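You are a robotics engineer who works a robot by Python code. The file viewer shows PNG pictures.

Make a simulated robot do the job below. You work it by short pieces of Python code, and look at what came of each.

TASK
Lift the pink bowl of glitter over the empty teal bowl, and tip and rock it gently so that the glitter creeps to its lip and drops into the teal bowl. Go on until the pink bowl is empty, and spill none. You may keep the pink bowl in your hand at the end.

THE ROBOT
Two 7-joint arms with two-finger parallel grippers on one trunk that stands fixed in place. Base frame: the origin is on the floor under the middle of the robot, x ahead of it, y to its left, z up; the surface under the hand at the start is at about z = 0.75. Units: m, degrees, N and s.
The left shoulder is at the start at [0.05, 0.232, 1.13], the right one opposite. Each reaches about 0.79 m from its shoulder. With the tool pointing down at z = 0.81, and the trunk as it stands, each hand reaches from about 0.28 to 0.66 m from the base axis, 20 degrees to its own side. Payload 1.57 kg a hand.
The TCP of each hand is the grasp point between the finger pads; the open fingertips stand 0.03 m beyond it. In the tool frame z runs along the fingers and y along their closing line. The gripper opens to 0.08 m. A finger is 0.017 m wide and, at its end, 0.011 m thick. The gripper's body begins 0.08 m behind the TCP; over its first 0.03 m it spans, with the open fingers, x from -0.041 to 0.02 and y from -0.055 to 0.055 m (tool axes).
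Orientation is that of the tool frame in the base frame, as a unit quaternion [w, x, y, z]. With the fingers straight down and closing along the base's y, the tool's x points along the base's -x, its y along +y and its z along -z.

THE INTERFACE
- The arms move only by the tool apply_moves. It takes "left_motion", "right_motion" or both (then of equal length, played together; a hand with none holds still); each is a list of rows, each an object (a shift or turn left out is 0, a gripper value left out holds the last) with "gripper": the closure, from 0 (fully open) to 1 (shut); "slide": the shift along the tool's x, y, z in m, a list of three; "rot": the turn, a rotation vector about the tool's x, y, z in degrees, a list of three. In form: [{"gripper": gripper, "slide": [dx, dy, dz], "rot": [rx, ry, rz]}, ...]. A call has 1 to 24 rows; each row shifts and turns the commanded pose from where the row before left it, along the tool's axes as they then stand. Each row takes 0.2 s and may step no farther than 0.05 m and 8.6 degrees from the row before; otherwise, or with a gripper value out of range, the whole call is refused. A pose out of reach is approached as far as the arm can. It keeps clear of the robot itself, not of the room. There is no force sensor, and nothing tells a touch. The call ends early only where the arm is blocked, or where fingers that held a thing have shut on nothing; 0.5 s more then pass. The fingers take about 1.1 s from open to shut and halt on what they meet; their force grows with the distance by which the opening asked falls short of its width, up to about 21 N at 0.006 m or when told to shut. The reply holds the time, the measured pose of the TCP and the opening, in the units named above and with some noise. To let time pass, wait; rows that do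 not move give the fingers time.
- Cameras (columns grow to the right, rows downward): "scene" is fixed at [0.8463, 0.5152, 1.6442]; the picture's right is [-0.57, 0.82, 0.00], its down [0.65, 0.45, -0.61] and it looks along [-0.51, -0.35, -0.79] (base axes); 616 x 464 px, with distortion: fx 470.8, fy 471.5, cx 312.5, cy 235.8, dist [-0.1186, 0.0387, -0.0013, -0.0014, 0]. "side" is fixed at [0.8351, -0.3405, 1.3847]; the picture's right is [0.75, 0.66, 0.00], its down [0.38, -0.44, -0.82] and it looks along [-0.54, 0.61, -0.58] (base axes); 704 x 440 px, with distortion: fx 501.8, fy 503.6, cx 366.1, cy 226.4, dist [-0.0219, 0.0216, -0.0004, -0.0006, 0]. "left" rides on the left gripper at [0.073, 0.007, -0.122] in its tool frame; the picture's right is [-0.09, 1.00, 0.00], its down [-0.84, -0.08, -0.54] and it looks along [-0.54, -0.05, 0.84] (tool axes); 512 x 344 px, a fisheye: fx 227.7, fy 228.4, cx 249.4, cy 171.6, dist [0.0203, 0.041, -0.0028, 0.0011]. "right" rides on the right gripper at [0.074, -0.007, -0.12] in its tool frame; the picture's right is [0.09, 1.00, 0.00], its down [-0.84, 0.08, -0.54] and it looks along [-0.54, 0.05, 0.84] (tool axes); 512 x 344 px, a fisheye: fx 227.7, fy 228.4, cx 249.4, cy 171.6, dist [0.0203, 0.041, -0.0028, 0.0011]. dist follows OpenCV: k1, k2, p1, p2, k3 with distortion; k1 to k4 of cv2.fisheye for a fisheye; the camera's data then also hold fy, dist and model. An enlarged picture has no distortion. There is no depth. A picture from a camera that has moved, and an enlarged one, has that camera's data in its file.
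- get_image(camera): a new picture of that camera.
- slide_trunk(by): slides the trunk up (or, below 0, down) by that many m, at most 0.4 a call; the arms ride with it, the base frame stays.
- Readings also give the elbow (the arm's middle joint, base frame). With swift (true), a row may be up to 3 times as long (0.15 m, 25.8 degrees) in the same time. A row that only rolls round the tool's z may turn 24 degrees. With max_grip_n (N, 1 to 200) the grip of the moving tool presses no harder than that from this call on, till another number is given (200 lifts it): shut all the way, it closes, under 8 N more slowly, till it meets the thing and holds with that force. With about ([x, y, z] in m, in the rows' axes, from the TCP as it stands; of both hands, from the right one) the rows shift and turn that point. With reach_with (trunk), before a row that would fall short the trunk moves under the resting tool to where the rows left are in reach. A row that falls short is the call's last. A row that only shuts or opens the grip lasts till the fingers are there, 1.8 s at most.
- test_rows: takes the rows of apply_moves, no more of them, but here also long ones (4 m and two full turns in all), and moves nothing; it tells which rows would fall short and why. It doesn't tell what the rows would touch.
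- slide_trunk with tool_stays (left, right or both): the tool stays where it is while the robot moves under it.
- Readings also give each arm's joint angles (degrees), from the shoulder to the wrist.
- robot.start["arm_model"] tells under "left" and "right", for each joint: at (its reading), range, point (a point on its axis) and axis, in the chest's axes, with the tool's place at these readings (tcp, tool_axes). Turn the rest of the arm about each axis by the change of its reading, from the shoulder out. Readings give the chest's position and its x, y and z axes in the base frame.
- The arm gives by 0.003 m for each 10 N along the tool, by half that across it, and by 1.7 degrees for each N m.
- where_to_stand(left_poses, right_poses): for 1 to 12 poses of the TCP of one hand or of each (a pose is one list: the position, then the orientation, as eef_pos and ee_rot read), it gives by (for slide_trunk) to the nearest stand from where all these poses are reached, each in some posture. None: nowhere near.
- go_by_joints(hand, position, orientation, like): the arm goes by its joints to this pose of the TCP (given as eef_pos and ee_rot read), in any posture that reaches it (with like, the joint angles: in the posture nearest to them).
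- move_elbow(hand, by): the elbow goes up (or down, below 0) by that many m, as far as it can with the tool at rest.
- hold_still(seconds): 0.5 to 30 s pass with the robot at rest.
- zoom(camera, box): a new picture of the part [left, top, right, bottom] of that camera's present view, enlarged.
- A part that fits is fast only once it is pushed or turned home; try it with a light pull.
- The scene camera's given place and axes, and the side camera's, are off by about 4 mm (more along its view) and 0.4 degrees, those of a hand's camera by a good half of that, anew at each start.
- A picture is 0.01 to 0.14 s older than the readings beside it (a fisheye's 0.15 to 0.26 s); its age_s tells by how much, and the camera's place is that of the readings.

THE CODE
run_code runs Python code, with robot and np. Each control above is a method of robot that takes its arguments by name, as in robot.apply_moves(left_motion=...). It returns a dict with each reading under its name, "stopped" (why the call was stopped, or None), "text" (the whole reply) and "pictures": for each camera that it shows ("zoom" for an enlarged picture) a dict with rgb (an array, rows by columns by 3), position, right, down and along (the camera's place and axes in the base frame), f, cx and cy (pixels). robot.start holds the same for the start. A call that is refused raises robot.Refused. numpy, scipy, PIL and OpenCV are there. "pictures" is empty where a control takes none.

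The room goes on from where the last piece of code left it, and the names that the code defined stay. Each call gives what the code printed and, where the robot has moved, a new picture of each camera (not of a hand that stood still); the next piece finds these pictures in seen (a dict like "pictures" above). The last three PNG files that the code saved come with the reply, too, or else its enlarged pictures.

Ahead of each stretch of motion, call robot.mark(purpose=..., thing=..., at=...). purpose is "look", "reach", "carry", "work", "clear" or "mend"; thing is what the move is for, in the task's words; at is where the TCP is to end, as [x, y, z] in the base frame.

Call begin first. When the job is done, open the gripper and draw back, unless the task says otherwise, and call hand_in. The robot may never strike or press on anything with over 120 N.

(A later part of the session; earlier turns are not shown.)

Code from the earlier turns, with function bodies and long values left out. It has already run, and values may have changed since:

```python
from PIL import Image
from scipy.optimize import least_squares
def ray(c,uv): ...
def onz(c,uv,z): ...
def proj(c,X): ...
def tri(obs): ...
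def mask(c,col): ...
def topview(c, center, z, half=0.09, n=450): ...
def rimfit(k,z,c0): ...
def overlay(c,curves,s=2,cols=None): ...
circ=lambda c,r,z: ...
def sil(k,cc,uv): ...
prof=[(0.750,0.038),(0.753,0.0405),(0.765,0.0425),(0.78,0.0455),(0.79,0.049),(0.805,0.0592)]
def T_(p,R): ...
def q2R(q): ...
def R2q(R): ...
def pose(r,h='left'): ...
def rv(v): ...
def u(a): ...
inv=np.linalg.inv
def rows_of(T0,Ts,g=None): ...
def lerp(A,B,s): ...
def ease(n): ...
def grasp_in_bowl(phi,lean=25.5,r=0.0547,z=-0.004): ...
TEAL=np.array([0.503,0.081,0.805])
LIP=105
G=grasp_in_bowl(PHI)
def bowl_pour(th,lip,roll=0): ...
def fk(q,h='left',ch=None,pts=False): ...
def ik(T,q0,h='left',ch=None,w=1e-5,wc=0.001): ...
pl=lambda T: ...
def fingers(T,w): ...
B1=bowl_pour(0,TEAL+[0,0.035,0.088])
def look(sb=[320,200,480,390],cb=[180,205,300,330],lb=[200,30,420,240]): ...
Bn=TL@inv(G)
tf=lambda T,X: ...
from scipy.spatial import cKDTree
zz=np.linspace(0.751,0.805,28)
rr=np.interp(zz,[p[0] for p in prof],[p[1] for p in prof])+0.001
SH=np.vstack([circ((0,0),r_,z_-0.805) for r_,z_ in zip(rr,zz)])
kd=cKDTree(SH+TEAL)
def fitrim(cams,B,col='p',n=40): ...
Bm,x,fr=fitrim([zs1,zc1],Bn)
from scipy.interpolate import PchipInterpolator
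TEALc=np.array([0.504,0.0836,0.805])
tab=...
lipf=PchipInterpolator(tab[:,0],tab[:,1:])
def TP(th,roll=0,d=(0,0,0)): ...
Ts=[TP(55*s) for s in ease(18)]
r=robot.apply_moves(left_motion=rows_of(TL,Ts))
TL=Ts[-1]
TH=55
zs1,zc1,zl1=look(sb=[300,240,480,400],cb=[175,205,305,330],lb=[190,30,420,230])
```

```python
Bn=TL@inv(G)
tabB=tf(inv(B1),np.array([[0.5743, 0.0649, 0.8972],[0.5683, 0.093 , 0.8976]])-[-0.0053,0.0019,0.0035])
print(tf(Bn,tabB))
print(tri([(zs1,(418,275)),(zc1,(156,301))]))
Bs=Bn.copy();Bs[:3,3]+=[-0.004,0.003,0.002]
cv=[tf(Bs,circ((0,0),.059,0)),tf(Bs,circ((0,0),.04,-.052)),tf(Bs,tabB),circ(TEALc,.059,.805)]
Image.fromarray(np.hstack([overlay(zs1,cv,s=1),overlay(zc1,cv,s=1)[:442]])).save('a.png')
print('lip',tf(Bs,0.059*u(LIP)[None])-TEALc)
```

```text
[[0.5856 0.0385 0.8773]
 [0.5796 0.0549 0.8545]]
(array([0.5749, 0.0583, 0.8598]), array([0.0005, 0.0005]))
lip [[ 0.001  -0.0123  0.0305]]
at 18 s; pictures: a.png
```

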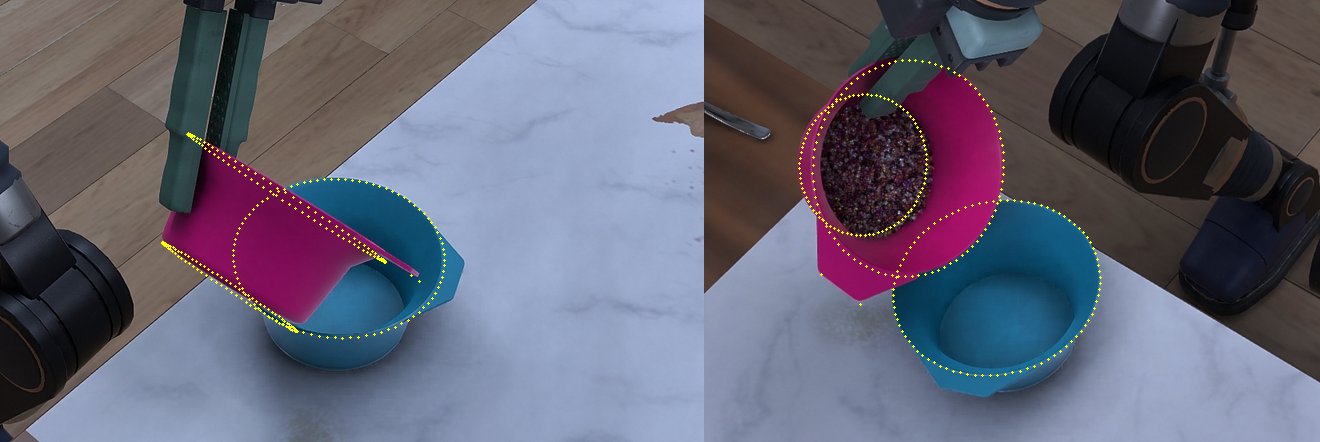

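```python
def rock(a0,a1,n=24,amp=4.5,per=6):
    global TL,TH,r
    Ts=[]
    for i in range(1,n+1):
        m=a0+(a1-a0)*i/n
        Ts.append(bowl_pour(m+amp*np.sin(2*np.pi*i/per),TEAL+lipf(m))@G)
    rows=rows_of(TL,Ts)
    t=robot.test_rows(left_motion=rows)['text'];print(t)
    assert 'every row' in t
    robot.mark(purpose="work",thing="pink bowl of glitter",at=[*map(float,Ts[-1][:3,3])])
    r=robot.apply_moves(left_motion=rows);TL=Ts[-1];TH=a1
    print(r['stopped'],r['t'],r['left_eef_pos'],TL[:3,3],r['left_grip_width'],r['left_joint angles'],r['left_elbow'])
rock(55,78)
zs1,zc1,zl1=look(sb=[300,240,480,400],cb=[175,215,305,330],lb=[220,10,460,230])
```

```text
every row is in reach
None 23.0 [0.4799, 0.0374, 0.9179] [0.4817 0.038  0.9185] 0.0074 [56.7, 42.6, -64.0, 101.3, 94.1, -45.8, 20.9] [0.2449, 0.4149, 1.0125]
at 24 s; pictures: scene, left, side, 059_zoom.png, 060_zoom.png, 061_zoom.png
```

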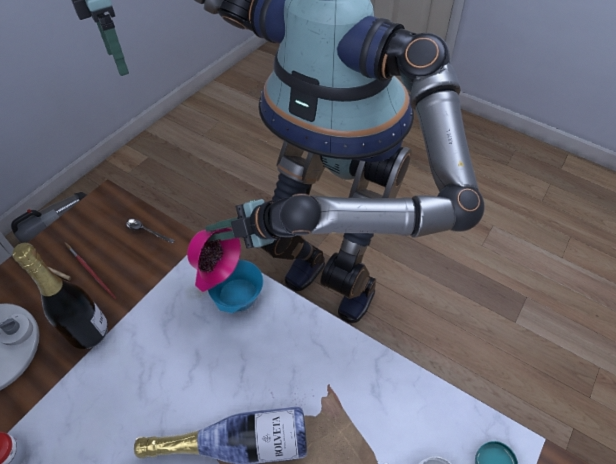

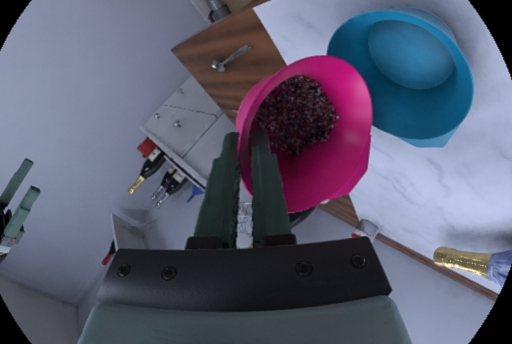

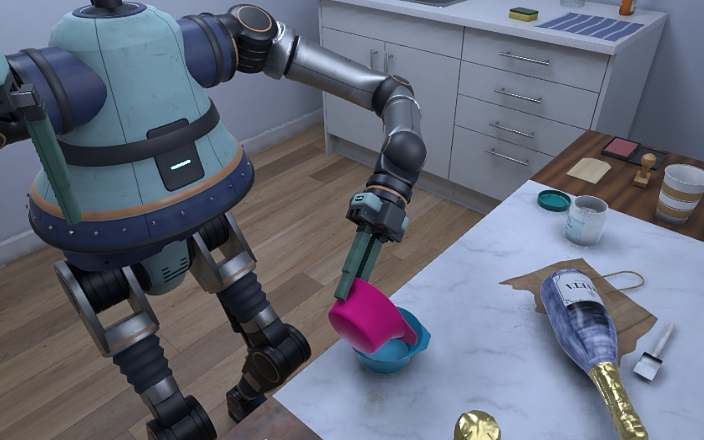

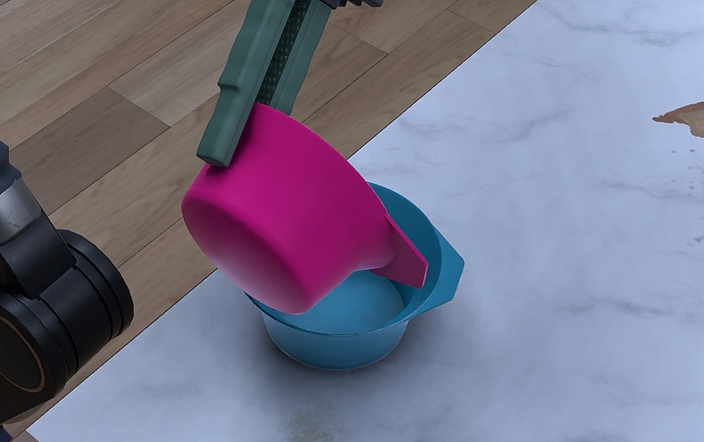

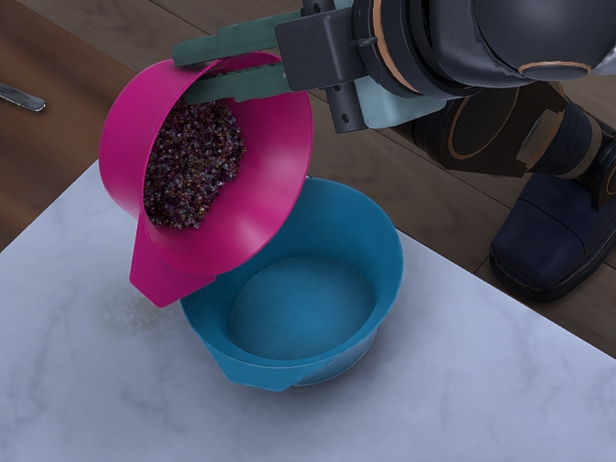

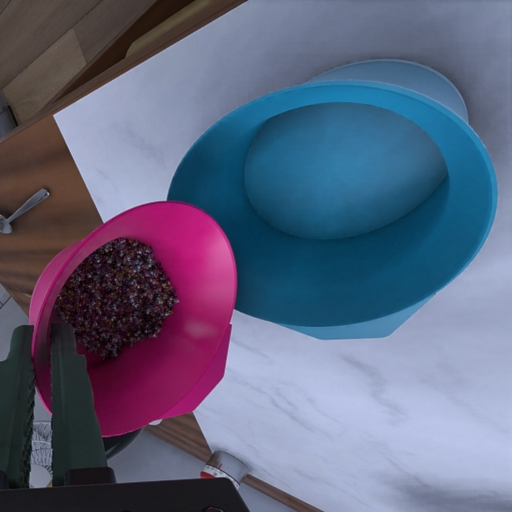

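```python
rock(78,94,amp=4)
zs1,zc1,zl1=look(sb=[300,240,480,400],cb=[175,215,305,330],lb=[230,15,480,215])
```

```text
every row is in reach
None 30.0 [0.4821, 0.0682, 0.9129] [0.4817 0.0674 0.9133] 0.0073 [42.6, 45.6, -53.6, 96.4, 118.5, -41.7, -6.7] [0.2072, 0.4331, 0.9781]
at 31 s; pictures: scene, left, side, 065_zoom.png, 066_zoom.png, 067_zoom.png
```

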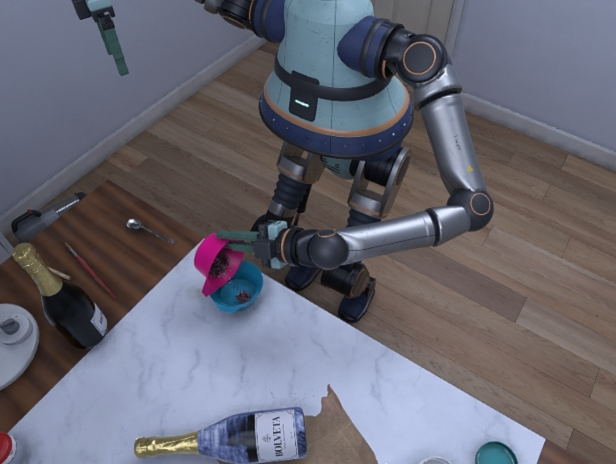

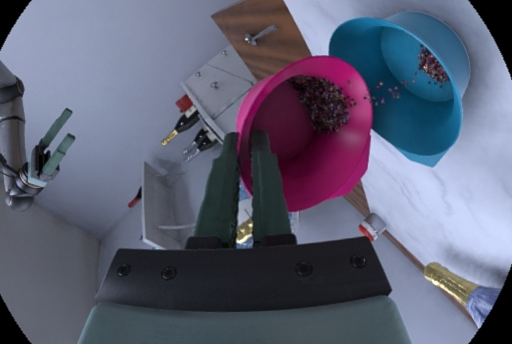

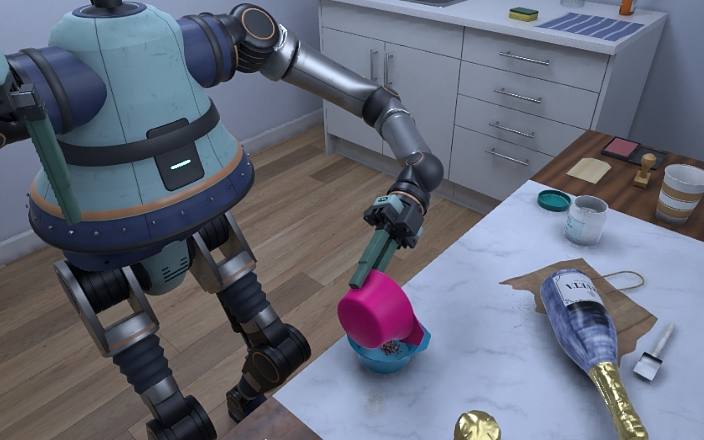

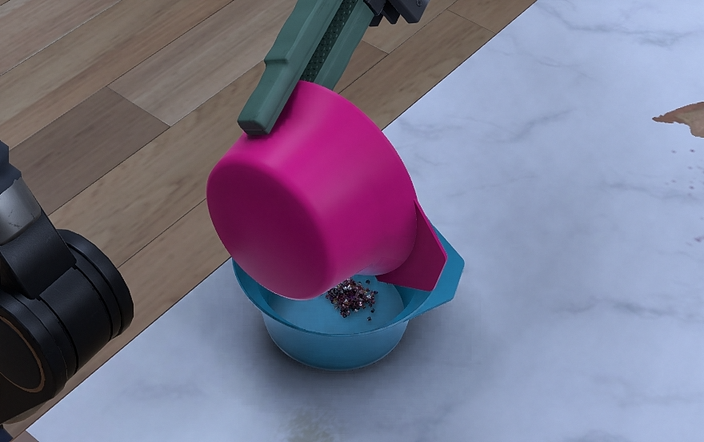

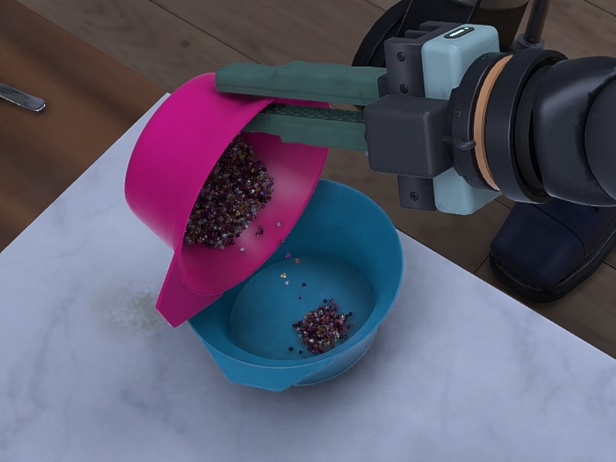

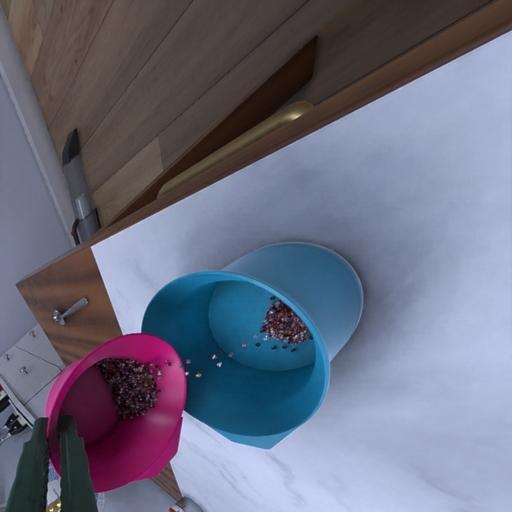

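```python
tab[tab[:,0]>=100,2]-=0.004
lipf=PchipInterpolator(tab[:,0],tab[:,1:])
rock(94,106,amp=4)
zs1,zc1,zl1=look(sb=[300,240,480,400],cb=[175,215,305,330],lb=[230,30,410,215])
```

```text
every row is in reach
None 38.0 [0.4813, 0.0854, 0.9084] [0.4817 0.086  0.9084] 0.0075 [32.8, 43.1, -44.5, 90.2, 133.7, -46.6, -23.8] [0.1843, 0.4213, 0.9475]
at 39 s; pictures: scene, left, side, 071_zoom.png, 072_zoom.png, 073_zoom.png
```

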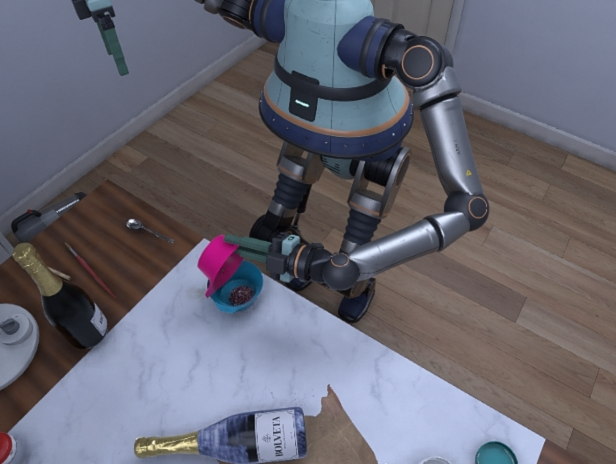

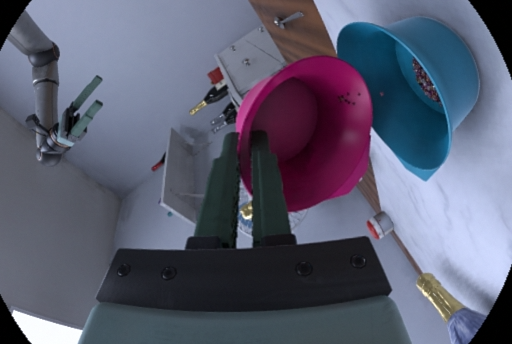

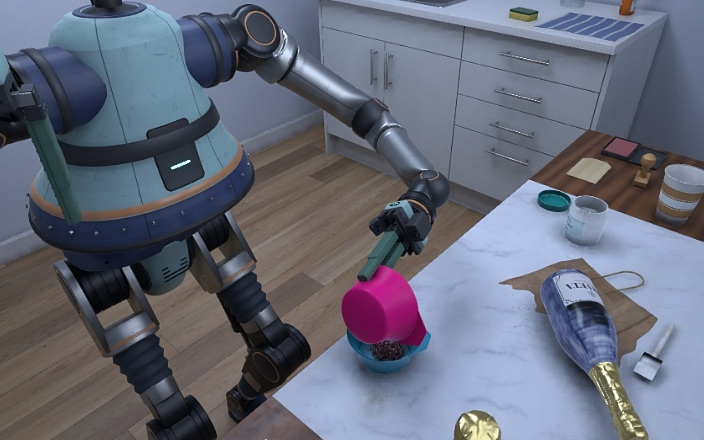

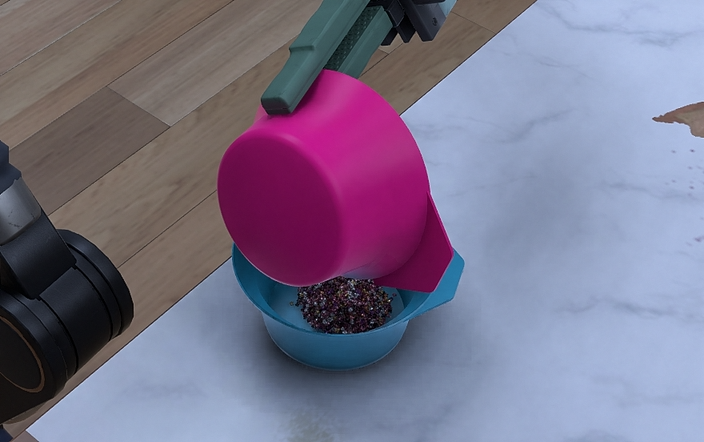

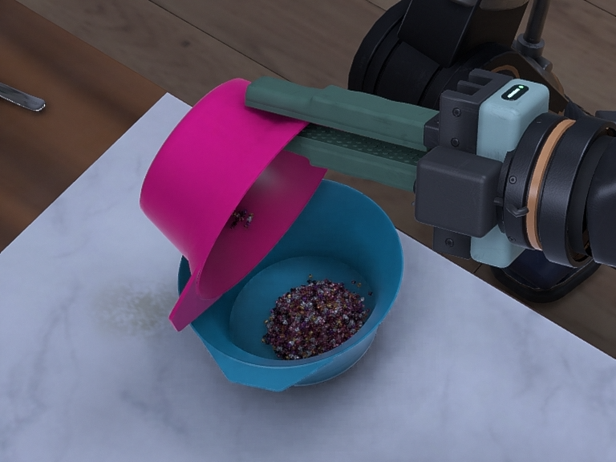

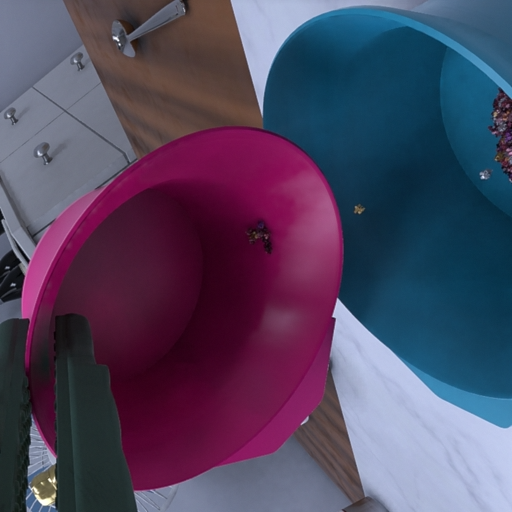

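```python
rock(106,118,n=18,amp=4)
zs1,zc1,zl1=look(sb=[300,240,480,400],cb=[175,215,305,330],lb=[230,40,400,215])
```

```text
every row is in reach
None 43.8 [0.482, 0.1076, 0.9015] [0.4817 0.1083 0.9008] 0.0075 [24.2, 36.1, -32.8, 81.0, 141.2, -58.2, -34.0] [0.1648, 0.3957, 0.913]
at 44 s; pictures: scene, left, side, 077_zoom.png, 078_zoom.png, 079_zoom.png
```

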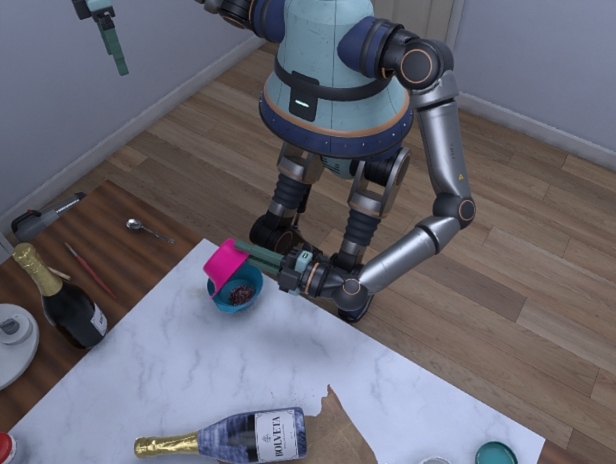

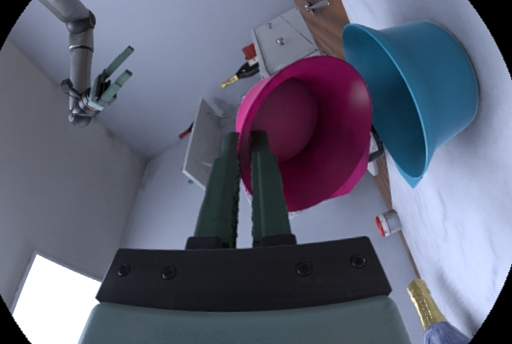

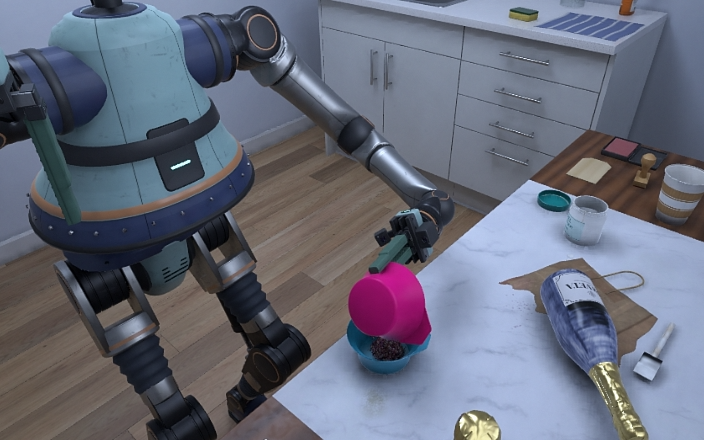

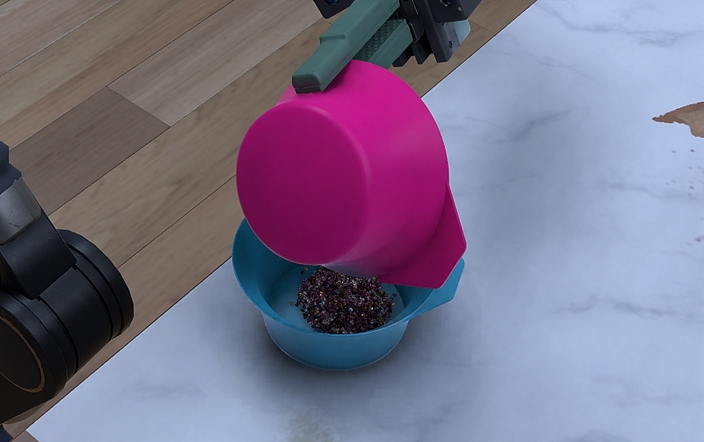

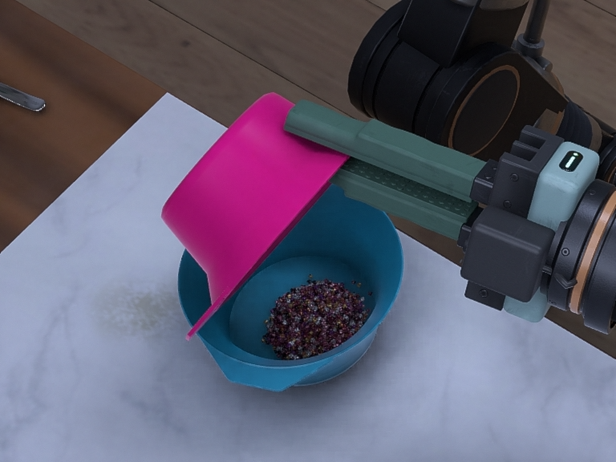

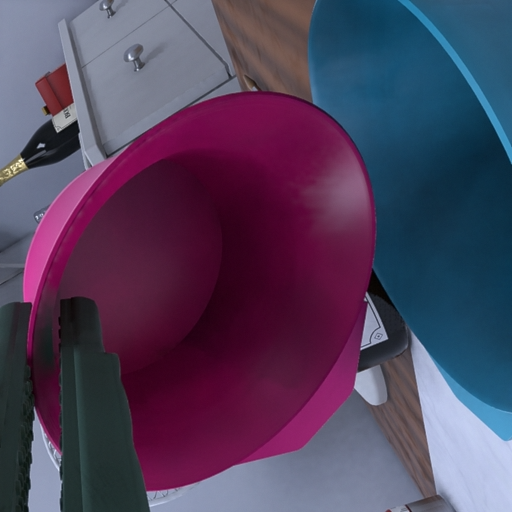

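```python
Ba=TL@inv(G);Bb=T_([0.50,0.28,0.90],rv([0,0,-10]))
p0=Ba[:3,3];p2=Bb[:3,3];p1=np.array([0.505,0.11,0.97])
Ts=[];cl=[]
for s in ease(23):
    B=lerp(Ba,Bb,s);B[:3,3]=(1-s)**2*p0+2*s*(1-s)*p1+s*s*p2;Ts.append(B@G);cl.append(kd.query(tf(B,SH))[0].min())
print(np.round(cl,3));assert min(cl)>0.012
rows=rows_of(TL,Ts);t=robot.test_rows(left_motion=rows)['text'];print(t);assert 'every row' in t
robot.mark(purpose="clear",thing="pink bowl",at=[*map(float,Ts[-1][:3,3])])
r=robot.apply_moves(left_motion=rows);TL=Ts[-1];print(r['text'])
robot.zoom(camera="side",box=[270,270,520,430]);robot.zoom(camera="scene",box=[150,225,330,360]);robot.zoom(camera="scene",box=[260,280,460,450])
```

```text
[0.019 0.021 0.025 0.03  0.035 0.041 0.045 0.047 0.049 0.057 0.063 0.057 0.057 0.065 0.079 0.085 0.082 0.082 0.087 0.094 0.1   0.105 0.106]
every row is in reach
t: 48.6
left_eef_pos: [0.4766, 0.2314, 0.8976]
left_ee_rot: [0.048, 0.21, 0.953, 0.215]
left_grip_width: 0.0075
left_joint angles: [82.9, 37.5, -89.3, 100.9, 63.6, -103.2, 36.7]
left_elbow: [0.2928, 0.3967, 1.1023]
right_eef_pos: [0.3795, -0.2818, 1.1609]
right_ee_rot: [-0.002, 0.216, 0.976, -0.001]
right_grip_width: 0.0803
right_joint angles: [137.3, 53.5, -105.5, 97.5, -59.0, 109.3, -109.6]
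right_elbow: [0.1838, -0.4597, 1.2686]
left joints allow a turn about the tool's z of: [210.0, -140.0]
trunk travel left (down, up): [-0.298, 0.144]
chest position: [-0.0017, -0.0006, 1.1315]
chest axes: [[1.0, 0.0, -0.0001], [0.0, 1.0, 0.0], [0.0001, 0.0, 1.0]]
at 49 s; pictures: scene, left, side, 083_zoom.png, 084_zoom.png, 085_zoom.png
```

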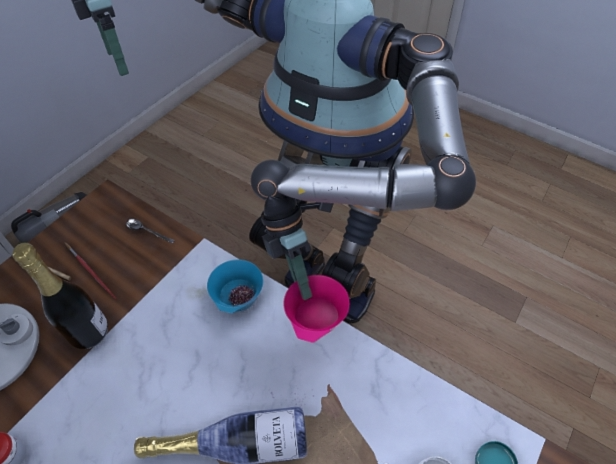

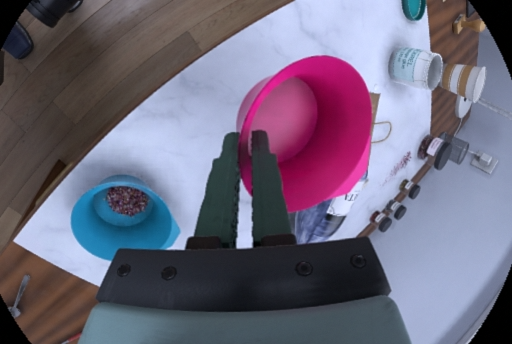

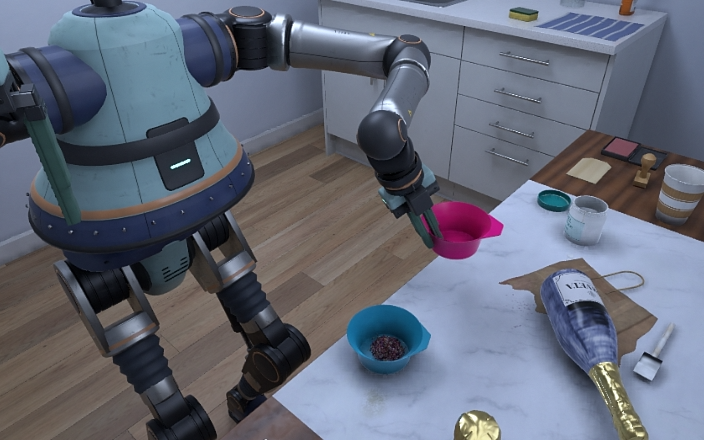

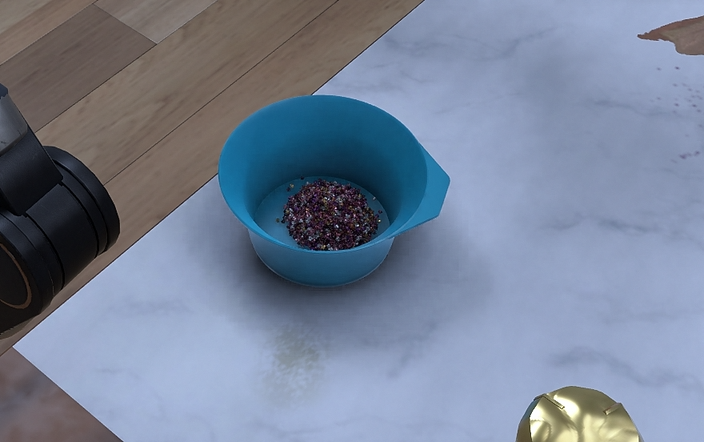

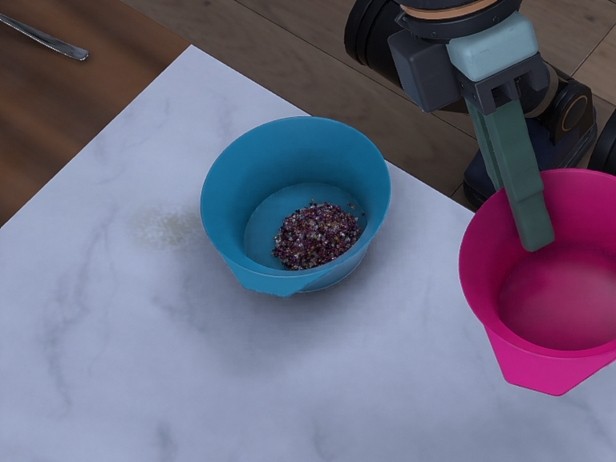

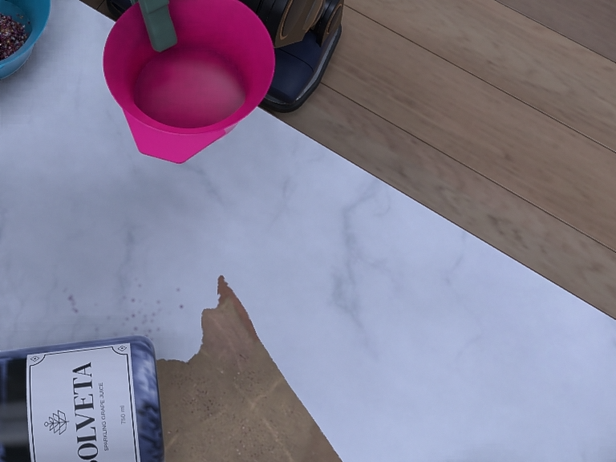

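Request:
hand_in()

```text
Handed in.
```

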